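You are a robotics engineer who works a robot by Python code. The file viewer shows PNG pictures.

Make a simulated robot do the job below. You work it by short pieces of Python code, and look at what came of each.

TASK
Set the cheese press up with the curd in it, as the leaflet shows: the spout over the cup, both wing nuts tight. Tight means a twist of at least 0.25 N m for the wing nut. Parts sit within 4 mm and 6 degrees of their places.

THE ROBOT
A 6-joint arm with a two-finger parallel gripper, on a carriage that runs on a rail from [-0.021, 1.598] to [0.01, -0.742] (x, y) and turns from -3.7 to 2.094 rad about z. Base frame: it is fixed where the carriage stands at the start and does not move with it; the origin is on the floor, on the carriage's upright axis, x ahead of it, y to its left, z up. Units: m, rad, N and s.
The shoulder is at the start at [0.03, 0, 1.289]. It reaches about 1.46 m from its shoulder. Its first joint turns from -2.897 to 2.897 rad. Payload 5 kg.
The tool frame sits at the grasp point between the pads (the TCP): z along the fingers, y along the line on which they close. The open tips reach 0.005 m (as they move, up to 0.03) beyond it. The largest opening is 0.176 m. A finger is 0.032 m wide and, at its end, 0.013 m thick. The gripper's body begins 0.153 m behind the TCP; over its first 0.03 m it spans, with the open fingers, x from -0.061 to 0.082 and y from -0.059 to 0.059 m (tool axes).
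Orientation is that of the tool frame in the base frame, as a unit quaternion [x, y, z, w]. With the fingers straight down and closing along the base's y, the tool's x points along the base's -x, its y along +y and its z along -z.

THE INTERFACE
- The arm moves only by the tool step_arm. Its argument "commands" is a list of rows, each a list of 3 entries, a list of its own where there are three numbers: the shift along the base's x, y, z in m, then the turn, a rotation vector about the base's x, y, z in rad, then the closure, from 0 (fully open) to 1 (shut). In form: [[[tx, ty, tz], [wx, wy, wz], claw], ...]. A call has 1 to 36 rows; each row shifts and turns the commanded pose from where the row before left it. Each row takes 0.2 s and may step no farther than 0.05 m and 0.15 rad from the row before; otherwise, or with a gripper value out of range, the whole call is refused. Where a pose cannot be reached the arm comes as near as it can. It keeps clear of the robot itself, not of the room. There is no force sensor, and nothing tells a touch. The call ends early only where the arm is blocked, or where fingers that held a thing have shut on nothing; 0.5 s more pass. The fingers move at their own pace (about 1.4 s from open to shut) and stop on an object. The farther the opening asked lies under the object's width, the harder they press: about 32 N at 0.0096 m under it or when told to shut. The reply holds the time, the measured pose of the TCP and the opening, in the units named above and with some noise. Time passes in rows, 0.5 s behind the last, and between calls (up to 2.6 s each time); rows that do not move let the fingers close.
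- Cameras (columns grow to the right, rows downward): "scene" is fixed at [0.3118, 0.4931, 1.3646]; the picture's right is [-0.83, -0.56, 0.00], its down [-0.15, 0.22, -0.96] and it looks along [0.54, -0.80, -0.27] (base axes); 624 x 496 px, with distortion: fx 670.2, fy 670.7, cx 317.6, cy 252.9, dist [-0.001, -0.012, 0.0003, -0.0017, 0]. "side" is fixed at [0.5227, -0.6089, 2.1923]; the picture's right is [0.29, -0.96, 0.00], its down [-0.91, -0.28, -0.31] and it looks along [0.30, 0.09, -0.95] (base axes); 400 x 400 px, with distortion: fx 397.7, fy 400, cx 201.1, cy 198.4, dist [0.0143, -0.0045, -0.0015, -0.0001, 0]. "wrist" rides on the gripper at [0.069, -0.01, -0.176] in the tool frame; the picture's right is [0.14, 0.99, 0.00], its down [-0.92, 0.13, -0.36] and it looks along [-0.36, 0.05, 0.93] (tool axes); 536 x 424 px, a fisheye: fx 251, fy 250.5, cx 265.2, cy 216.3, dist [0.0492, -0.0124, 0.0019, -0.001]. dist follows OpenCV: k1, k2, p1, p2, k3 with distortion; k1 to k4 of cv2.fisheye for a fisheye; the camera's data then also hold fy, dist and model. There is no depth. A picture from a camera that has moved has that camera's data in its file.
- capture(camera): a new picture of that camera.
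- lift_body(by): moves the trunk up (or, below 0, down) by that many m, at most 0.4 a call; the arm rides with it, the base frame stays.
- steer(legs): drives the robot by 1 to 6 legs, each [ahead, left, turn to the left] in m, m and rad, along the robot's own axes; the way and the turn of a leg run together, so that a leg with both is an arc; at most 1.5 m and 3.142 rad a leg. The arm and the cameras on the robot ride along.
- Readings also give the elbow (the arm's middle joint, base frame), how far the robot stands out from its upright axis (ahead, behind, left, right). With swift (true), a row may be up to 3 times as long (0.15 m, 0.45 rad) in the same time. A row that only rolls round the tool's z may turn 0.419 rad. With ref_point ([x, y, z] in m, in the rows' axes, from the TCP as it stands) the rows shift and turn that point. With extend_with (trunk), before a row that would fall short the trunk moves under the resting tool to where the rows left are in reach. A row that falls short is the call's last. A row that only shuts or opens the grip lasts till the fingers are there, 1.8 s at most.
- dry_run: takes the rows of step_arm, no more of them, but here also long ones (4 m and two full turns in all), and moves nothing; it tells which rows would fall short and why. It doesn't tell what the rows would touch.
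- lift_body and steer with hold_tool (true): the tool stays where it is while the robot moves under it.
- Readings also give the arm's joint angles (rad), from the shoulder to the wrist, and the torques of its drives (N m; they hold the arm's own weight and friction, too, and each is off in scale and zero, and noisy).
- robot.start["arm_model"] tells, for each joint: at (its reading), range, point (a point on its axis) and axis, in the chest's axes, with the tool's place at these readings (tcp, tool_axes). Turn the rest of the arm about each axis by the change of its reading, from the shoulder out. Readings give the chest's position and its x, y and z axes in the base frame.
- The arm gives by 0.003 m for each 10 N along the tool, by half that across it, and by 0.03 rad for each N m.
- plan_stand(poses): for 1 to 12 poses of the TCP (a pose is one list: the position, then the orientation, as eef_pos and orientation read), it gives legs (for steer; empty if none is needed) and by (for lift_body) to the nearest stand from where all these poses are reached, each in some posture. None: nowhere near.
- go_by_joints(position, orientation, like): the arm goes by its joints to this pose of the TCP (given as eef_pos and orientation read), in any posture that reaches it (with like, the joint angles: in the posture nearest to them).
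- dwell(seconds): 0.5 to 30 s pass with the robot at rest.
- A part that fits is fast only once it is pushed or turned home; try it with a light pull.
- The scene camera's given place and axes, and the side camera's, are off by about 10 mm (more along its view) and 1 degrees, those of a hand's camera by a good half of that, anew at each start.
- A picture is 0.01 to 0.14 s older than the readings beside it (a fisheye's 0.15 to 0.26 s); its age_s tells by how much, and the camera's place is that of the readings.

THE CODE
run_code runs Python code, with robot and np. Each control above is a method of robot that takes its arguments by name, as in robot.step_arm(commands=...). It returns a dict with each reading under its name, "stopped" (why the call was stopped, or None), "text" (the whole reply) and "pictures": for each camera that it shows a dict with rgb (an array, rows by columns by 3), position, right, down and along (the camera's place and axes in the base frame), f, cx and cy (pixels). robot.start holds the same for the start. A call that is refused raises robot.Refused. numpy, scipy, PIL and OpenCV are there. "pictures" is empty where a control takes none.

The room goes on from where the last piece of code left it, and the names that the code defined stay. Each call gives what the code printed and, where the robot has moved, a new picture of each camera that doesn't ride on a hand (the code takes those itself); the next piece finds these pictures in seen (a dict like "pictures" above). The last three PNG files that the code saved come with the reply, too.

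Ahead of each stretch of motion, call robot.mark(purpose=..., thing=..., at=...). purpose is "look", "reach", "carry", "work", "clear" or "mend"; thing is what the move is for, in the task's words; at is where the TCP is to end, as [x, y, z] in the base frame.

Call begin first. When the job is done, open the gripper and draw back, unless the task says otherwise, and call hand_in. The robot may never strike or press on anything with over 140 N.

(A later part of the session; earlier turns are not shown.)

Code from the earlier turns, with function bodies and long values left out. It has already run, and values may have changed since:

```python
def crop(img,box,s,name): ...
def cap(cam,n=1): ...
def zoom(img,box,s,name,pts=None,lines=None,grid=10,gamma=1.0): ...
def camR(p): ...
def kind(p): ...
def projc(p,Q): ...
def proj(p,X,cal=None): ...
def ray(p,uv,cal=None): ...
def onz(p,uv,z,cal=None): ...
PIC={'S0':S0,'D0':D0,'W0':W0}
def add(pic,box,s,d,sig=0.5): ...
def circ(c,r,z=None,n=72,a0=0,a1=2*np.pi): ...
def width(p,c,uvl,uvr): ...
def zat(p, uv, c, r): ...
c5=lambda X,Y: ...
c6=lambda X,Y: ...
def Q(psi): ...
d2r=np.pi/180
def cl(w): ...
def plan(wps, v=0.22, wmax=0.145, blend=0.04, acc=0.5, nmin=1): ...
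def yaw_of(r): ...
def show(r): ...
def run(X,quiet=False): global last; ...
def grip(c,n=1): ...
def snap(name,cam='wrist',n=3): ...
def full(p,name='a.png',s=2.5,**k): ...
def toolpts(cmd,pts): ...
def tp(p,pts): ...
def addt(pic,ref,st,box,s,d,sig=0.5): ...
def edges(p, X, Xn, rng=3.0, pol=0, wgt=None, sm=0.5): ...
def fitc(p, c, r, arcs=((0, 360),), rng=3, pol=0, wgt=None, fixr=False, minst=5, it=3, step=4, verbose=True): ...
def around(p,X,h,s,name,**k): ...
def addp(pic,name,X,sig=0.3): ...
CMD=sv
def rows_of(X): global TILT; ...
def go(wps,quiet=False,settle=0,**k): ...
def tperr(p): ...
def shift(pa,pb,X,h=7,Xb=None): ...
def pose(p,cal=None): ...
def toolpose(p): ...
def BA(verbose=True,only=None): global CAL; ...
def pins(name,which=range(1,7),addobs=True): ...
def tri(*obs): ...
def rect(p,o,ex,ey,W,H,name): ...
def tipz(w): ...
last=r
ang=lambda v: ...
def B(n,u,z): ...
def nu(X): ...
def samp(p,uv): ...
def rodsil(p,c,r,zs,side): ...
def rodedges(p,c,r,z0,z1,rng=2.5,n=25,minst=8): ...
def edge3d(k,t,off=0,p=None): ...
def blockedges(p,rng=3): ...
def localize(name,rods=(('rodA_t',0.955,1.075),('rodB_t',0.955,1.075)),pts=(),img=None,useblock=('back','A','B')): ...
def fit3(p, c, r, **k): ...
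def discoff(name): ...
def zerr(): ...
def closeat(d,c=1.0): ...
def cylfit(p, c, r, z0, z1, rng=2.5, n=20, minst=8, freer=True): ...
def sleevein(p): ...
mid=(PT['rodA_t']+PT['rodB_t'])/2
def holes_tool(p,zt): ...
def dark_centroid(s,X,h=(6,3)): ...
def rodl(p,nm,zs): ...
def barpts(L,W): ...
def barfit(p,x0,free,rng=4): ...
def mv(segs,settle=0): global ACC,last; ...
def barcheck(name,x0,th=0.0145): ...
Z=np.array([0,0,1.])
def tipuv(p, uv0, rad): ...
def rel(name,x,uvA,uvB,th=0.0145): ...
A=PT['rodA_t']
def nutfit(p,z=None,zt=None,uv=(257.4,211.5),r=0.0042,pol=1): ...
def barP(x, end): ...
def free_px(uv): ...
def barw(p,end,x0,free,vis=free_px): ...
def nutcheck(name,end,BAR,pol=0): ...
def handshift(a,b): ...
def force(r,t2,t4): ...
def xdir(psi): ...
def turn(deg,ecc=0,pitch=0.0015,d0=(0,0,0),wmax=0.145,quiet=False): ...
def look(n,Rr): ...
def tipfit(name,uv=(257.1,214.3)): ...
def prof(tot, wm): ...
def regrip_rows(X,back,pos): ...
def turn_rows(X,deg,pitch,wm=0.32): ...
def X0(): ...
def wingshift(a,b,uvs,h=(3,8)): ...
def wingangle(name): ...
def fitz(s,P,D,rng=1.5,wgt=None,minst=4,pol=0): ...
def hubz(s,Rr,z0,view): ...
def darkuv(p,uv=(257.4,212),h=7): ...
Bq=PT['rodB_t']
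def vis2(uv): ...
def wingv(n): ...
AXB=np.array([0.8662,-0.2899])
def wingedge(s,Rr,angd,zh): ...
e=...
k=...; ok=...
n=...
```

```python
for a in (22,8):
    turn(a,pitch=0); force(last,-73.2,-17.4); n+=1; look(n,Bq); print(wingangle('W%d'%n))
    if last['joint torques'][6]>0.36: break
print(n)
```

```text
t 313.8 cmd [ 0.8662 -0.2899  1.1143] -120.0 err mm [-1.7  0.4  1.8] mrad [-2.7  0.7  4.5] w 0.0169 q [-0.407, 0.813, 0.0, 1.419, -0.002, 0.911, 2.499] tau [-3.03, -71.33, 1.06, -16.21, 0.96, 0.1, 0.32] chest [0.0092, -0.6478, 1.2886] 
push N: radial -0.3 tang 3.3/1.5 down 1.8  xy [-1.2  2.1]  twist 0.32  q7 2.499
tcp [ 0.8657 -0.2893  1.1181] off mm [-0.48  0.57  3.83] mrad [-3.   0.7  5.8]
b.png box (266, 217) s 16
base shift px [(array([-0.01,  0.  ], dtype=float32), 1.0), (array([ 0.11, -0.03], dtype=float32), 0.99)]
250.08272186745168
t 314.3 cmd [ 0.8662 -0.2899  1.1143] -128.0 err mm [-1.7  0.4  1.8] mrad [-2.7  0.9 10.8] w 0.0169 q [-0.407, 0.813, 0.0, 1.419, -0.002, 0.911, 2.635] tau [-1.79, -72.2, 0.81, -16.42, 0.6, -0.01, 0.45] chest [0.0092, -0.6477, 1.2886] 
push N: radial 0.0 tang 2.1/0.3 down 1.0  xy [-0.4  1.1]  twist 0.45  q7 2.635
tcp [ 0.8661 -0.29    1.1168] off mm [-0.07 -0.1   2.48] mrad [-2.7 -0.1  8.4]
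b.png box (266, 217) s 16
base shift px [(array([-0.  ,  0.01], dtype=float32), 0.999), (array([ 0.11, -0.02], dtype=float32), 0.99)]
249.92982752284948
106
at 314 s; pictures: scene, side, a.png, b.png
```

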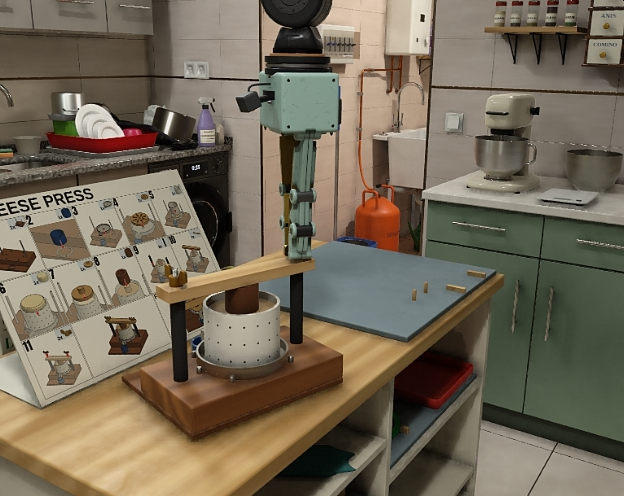

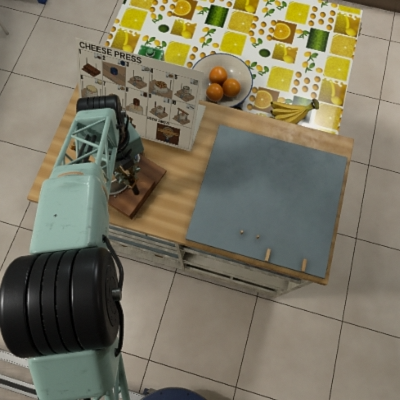

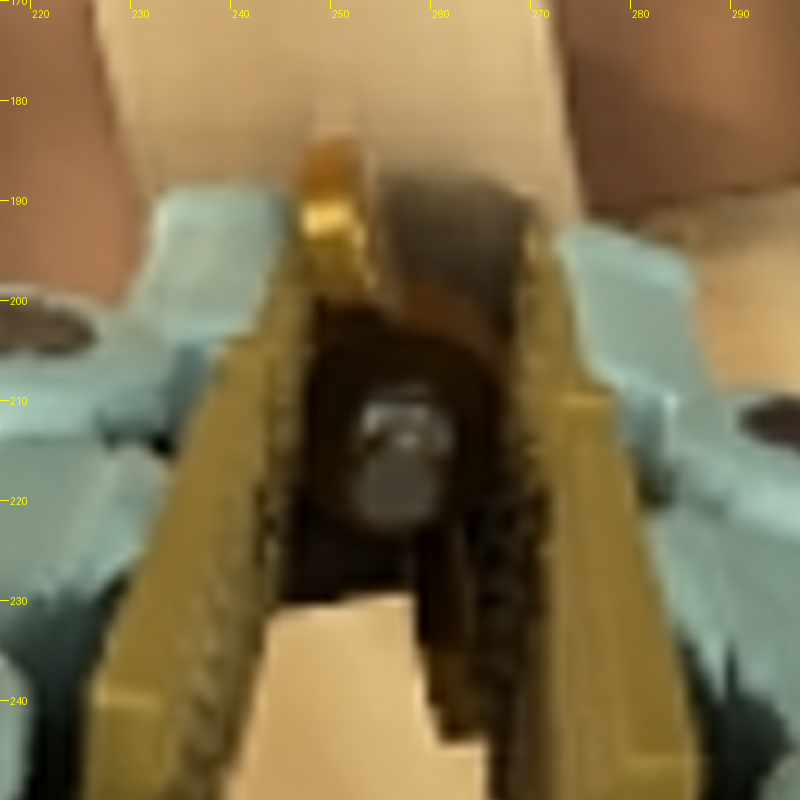

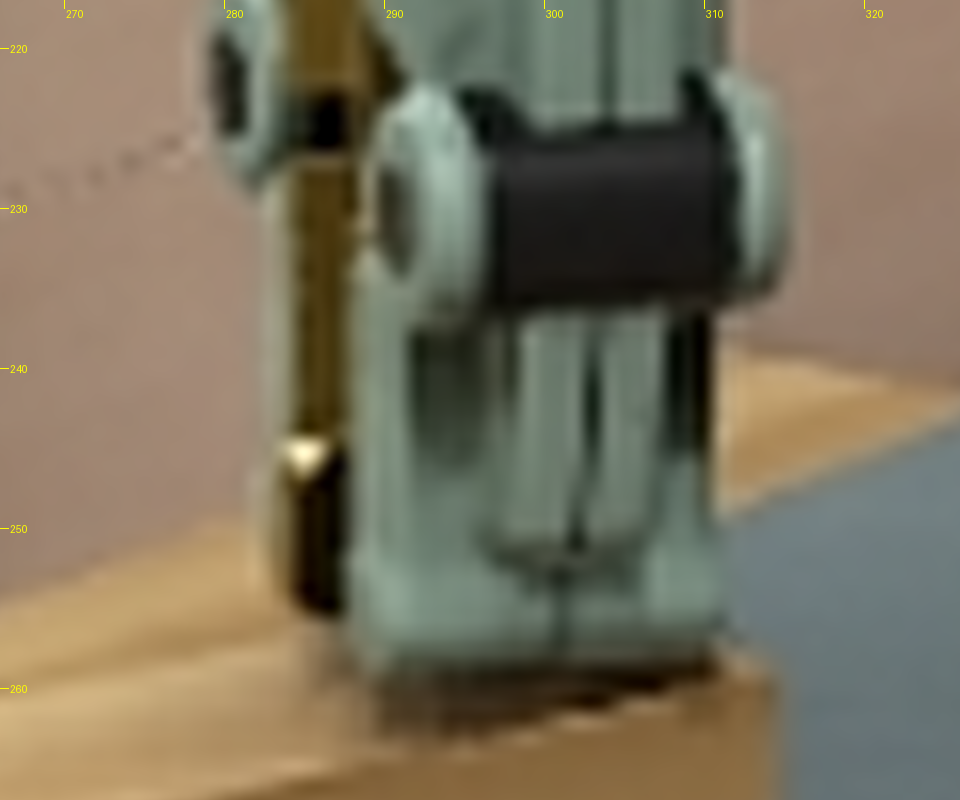

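```python
p0=CMD['p'].copy(); end=np.array([0.85,-0.32,1.25])
robot.mark(purpose='clear',thing='wing nut',at=end.tolist())
grip(cl(0.04))
go([(p0+[0,0,0.06],None,cl(0.07)),(end,None,0.0)],blend=0.03,v=0.15,settle=1)
snap('W107'); snap('S107','scene'); snap('D107','side')
p=PIC['W107']; s=PIC['S107']; tperr(p)
full(p,'a.png')
around(s,mid-[0,0,0.09],(125,110),5,'b.png')
around(PIC['D107'],mid-[0,0,0.09],(60,60),8,'c.png')
hubz(s,A,1.082,136); hubz(s,Bq,1.082,125)
for nm,X in (('mould',B(-0.05,0.02,1.0)),('tray',B(-0.06,0.02,0.962)),('spacer',B(-0.012,0.021,1.04)),('block',B(-0.07,0.12,0.945))):
    print(nm,shift(PIC['S49'],s,np.array(X),8))
```

```text
t 315.0 cmd [ 0.8662 -0.2899  1.1143] -128.0 err mm [-0.8  0.9  1.7] mrad [-0.9  1.8 -7.1] w 0.0402 q [-0.408, 0.813, 0.0, 1.419, -0.002, 0.911, 2.653] tau [-0.67, -71.83, 1.83, -16.53, 0.03, -0.02, -0.05] chest [0.0092, -0.6476, 1.2886] 
t 317.3 cmd [ 0.85 -0.32  1.25] -128.0 err mm [-0.9  0.1  2.9] mrad [ 2.7  3.6 -5.3] w 0.1758 q [-0.38, 0.672, 0.0, 1.395, 0.003, 1.077, 2.623] tau [-2.28, -65.79, 1.71, -18.35, -0.1, 0.06, -0.02] chest [0.0091, -0.6477, 1.2886] 
tcp [ 0.8491 -0.32    1.2537] off mm [-0.9  -0.05  3.68] mrad [ 1.6  2.2 -8.3]
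b.png box (116, 205) s 5
c.png box (47, 109) s 8
hub bottom, top [1.08219 1.0959 ]
hub bottom, top [1.08204 1.09536]
mould (array([0.04, 0.03], dtype=float32), 0.998)
tray (array([-0.06,  0.03], dtype=float32), 0.999)
spacer (array([-0.17,  0.01], dtype=float32), 0.771)
block (array([-0.04,  0.  ], dtype=float32), 0.999)
at 317 s; pictures: scene, side, a.png, b.png, c.png
```

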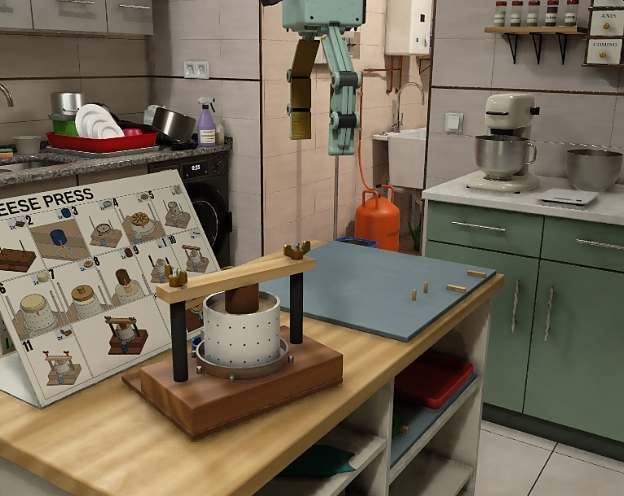

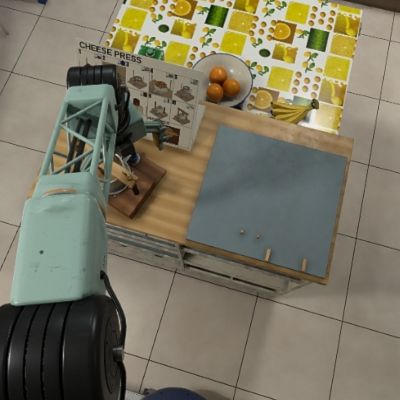

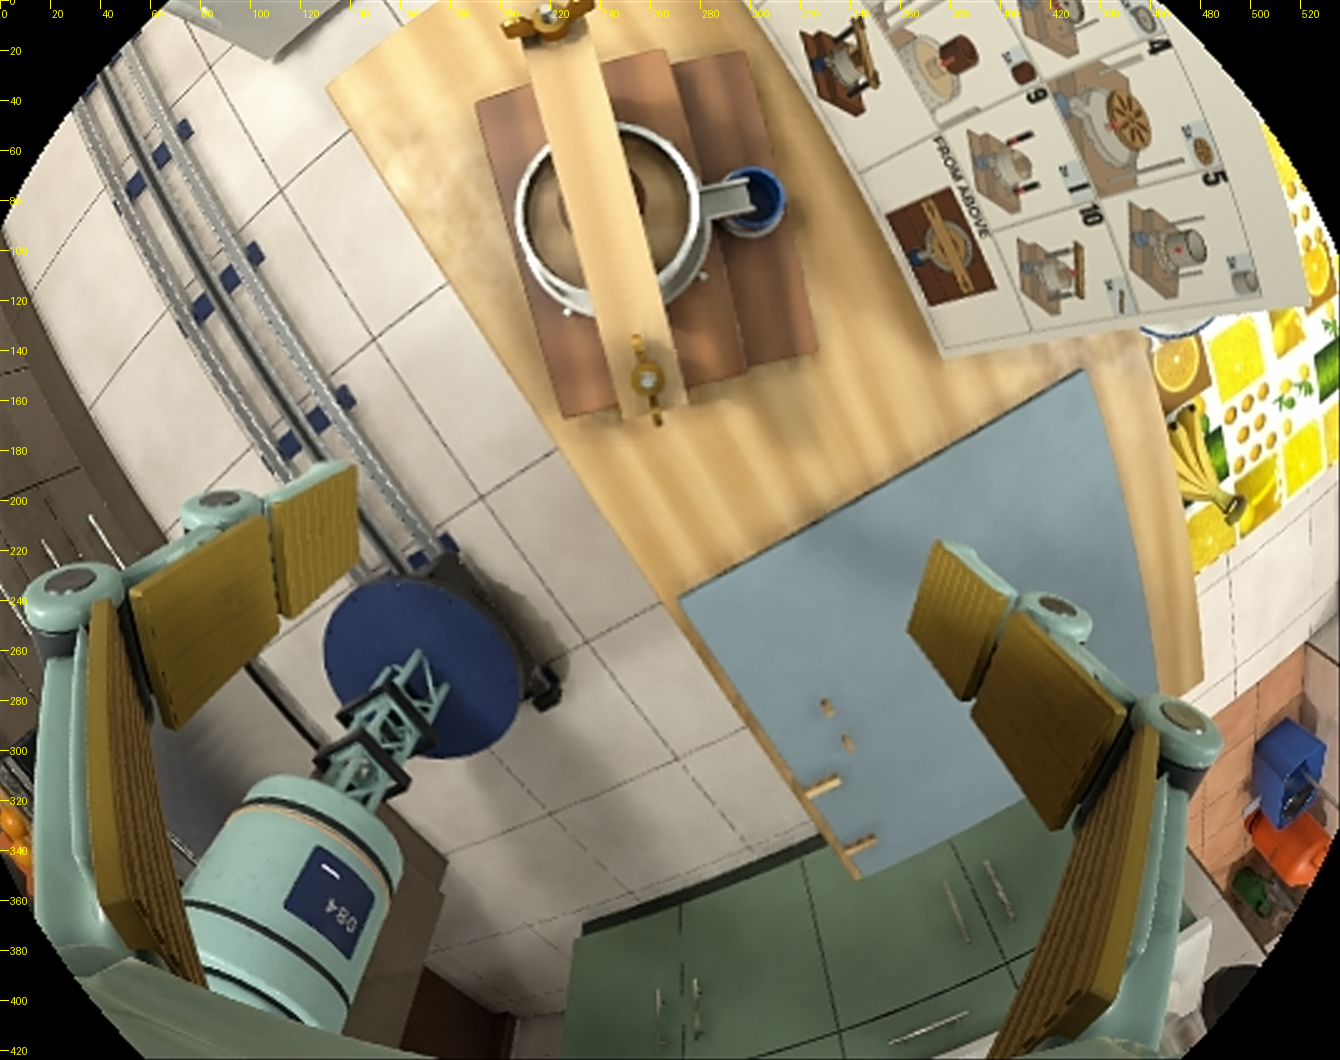

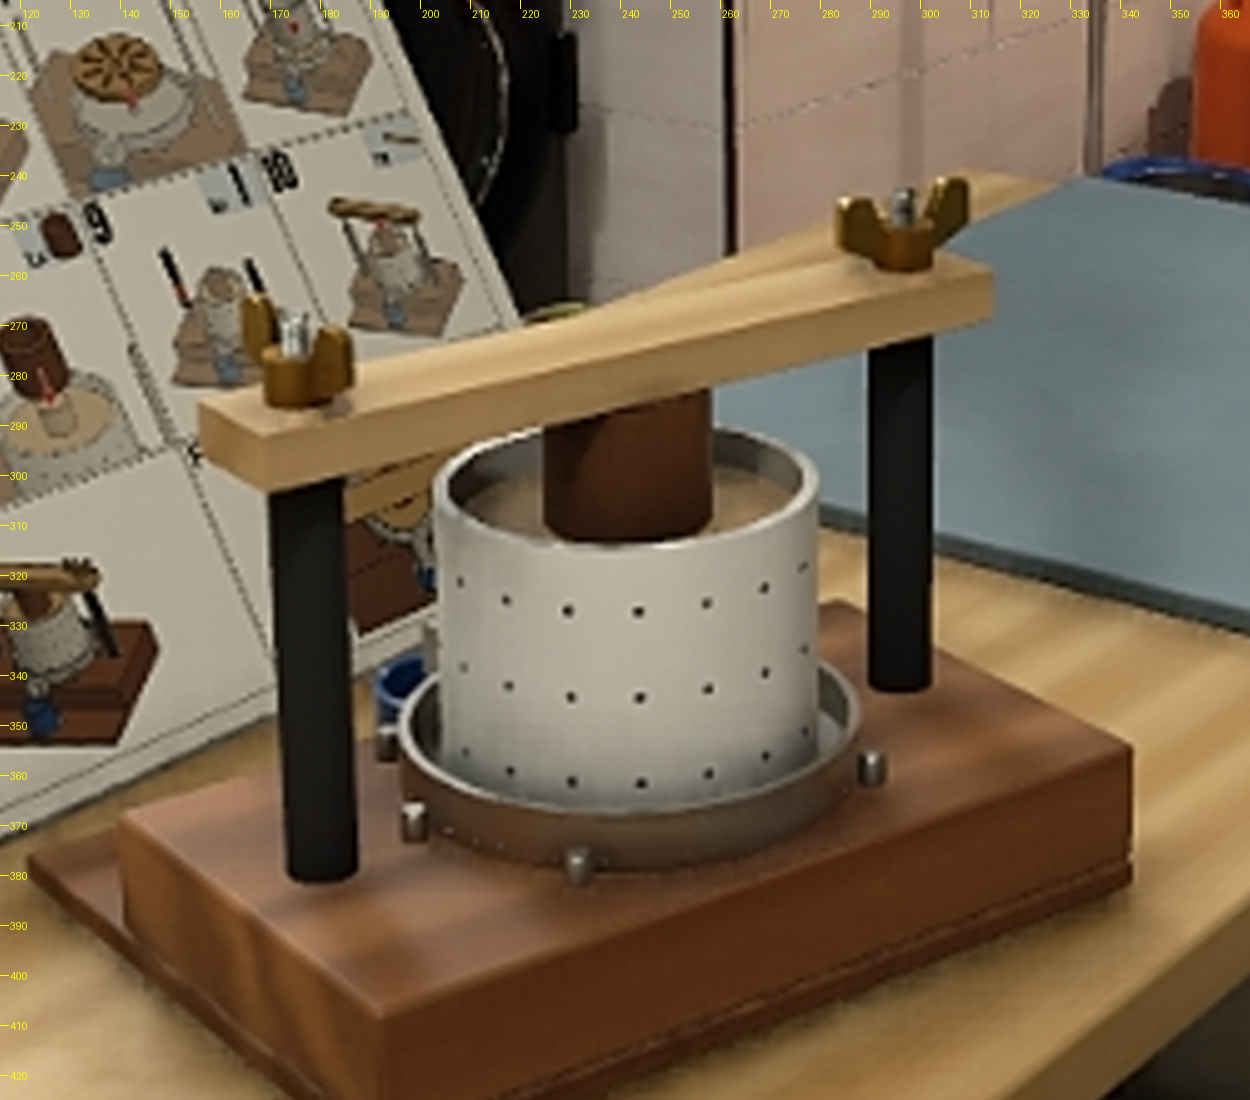

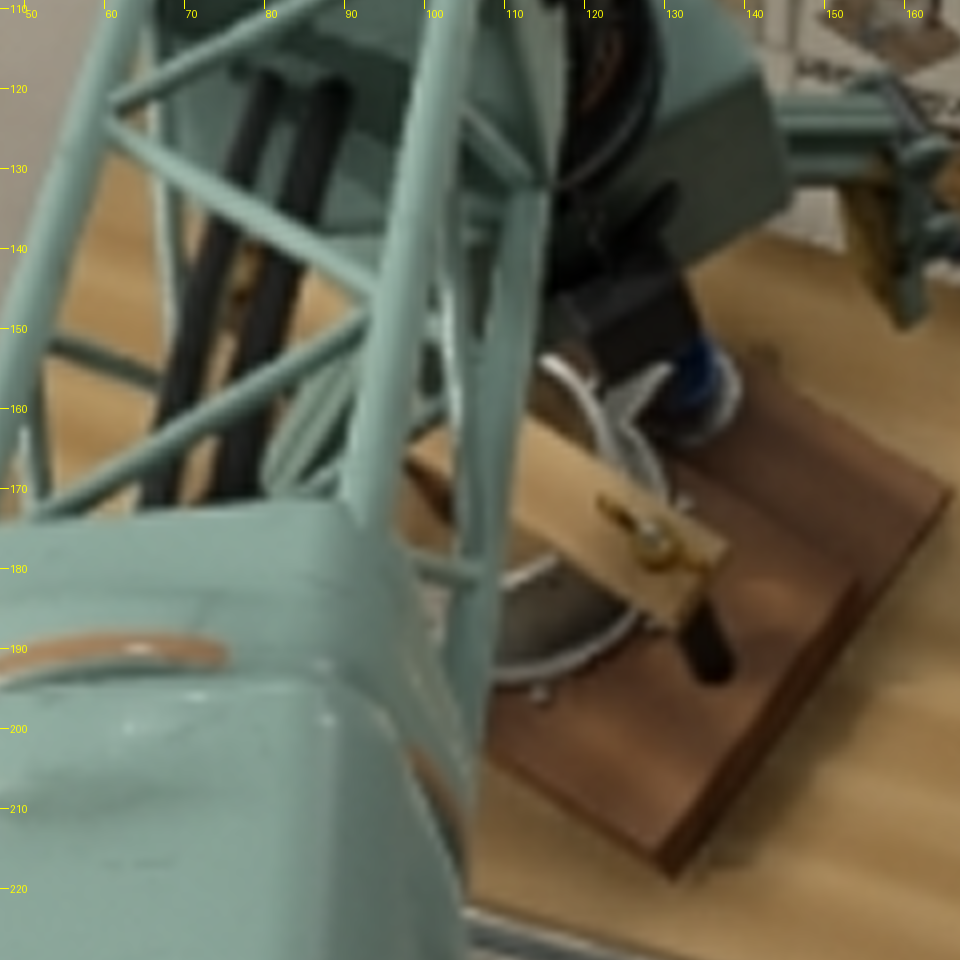

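Request:
hand_in()

```text
Handed in.
```

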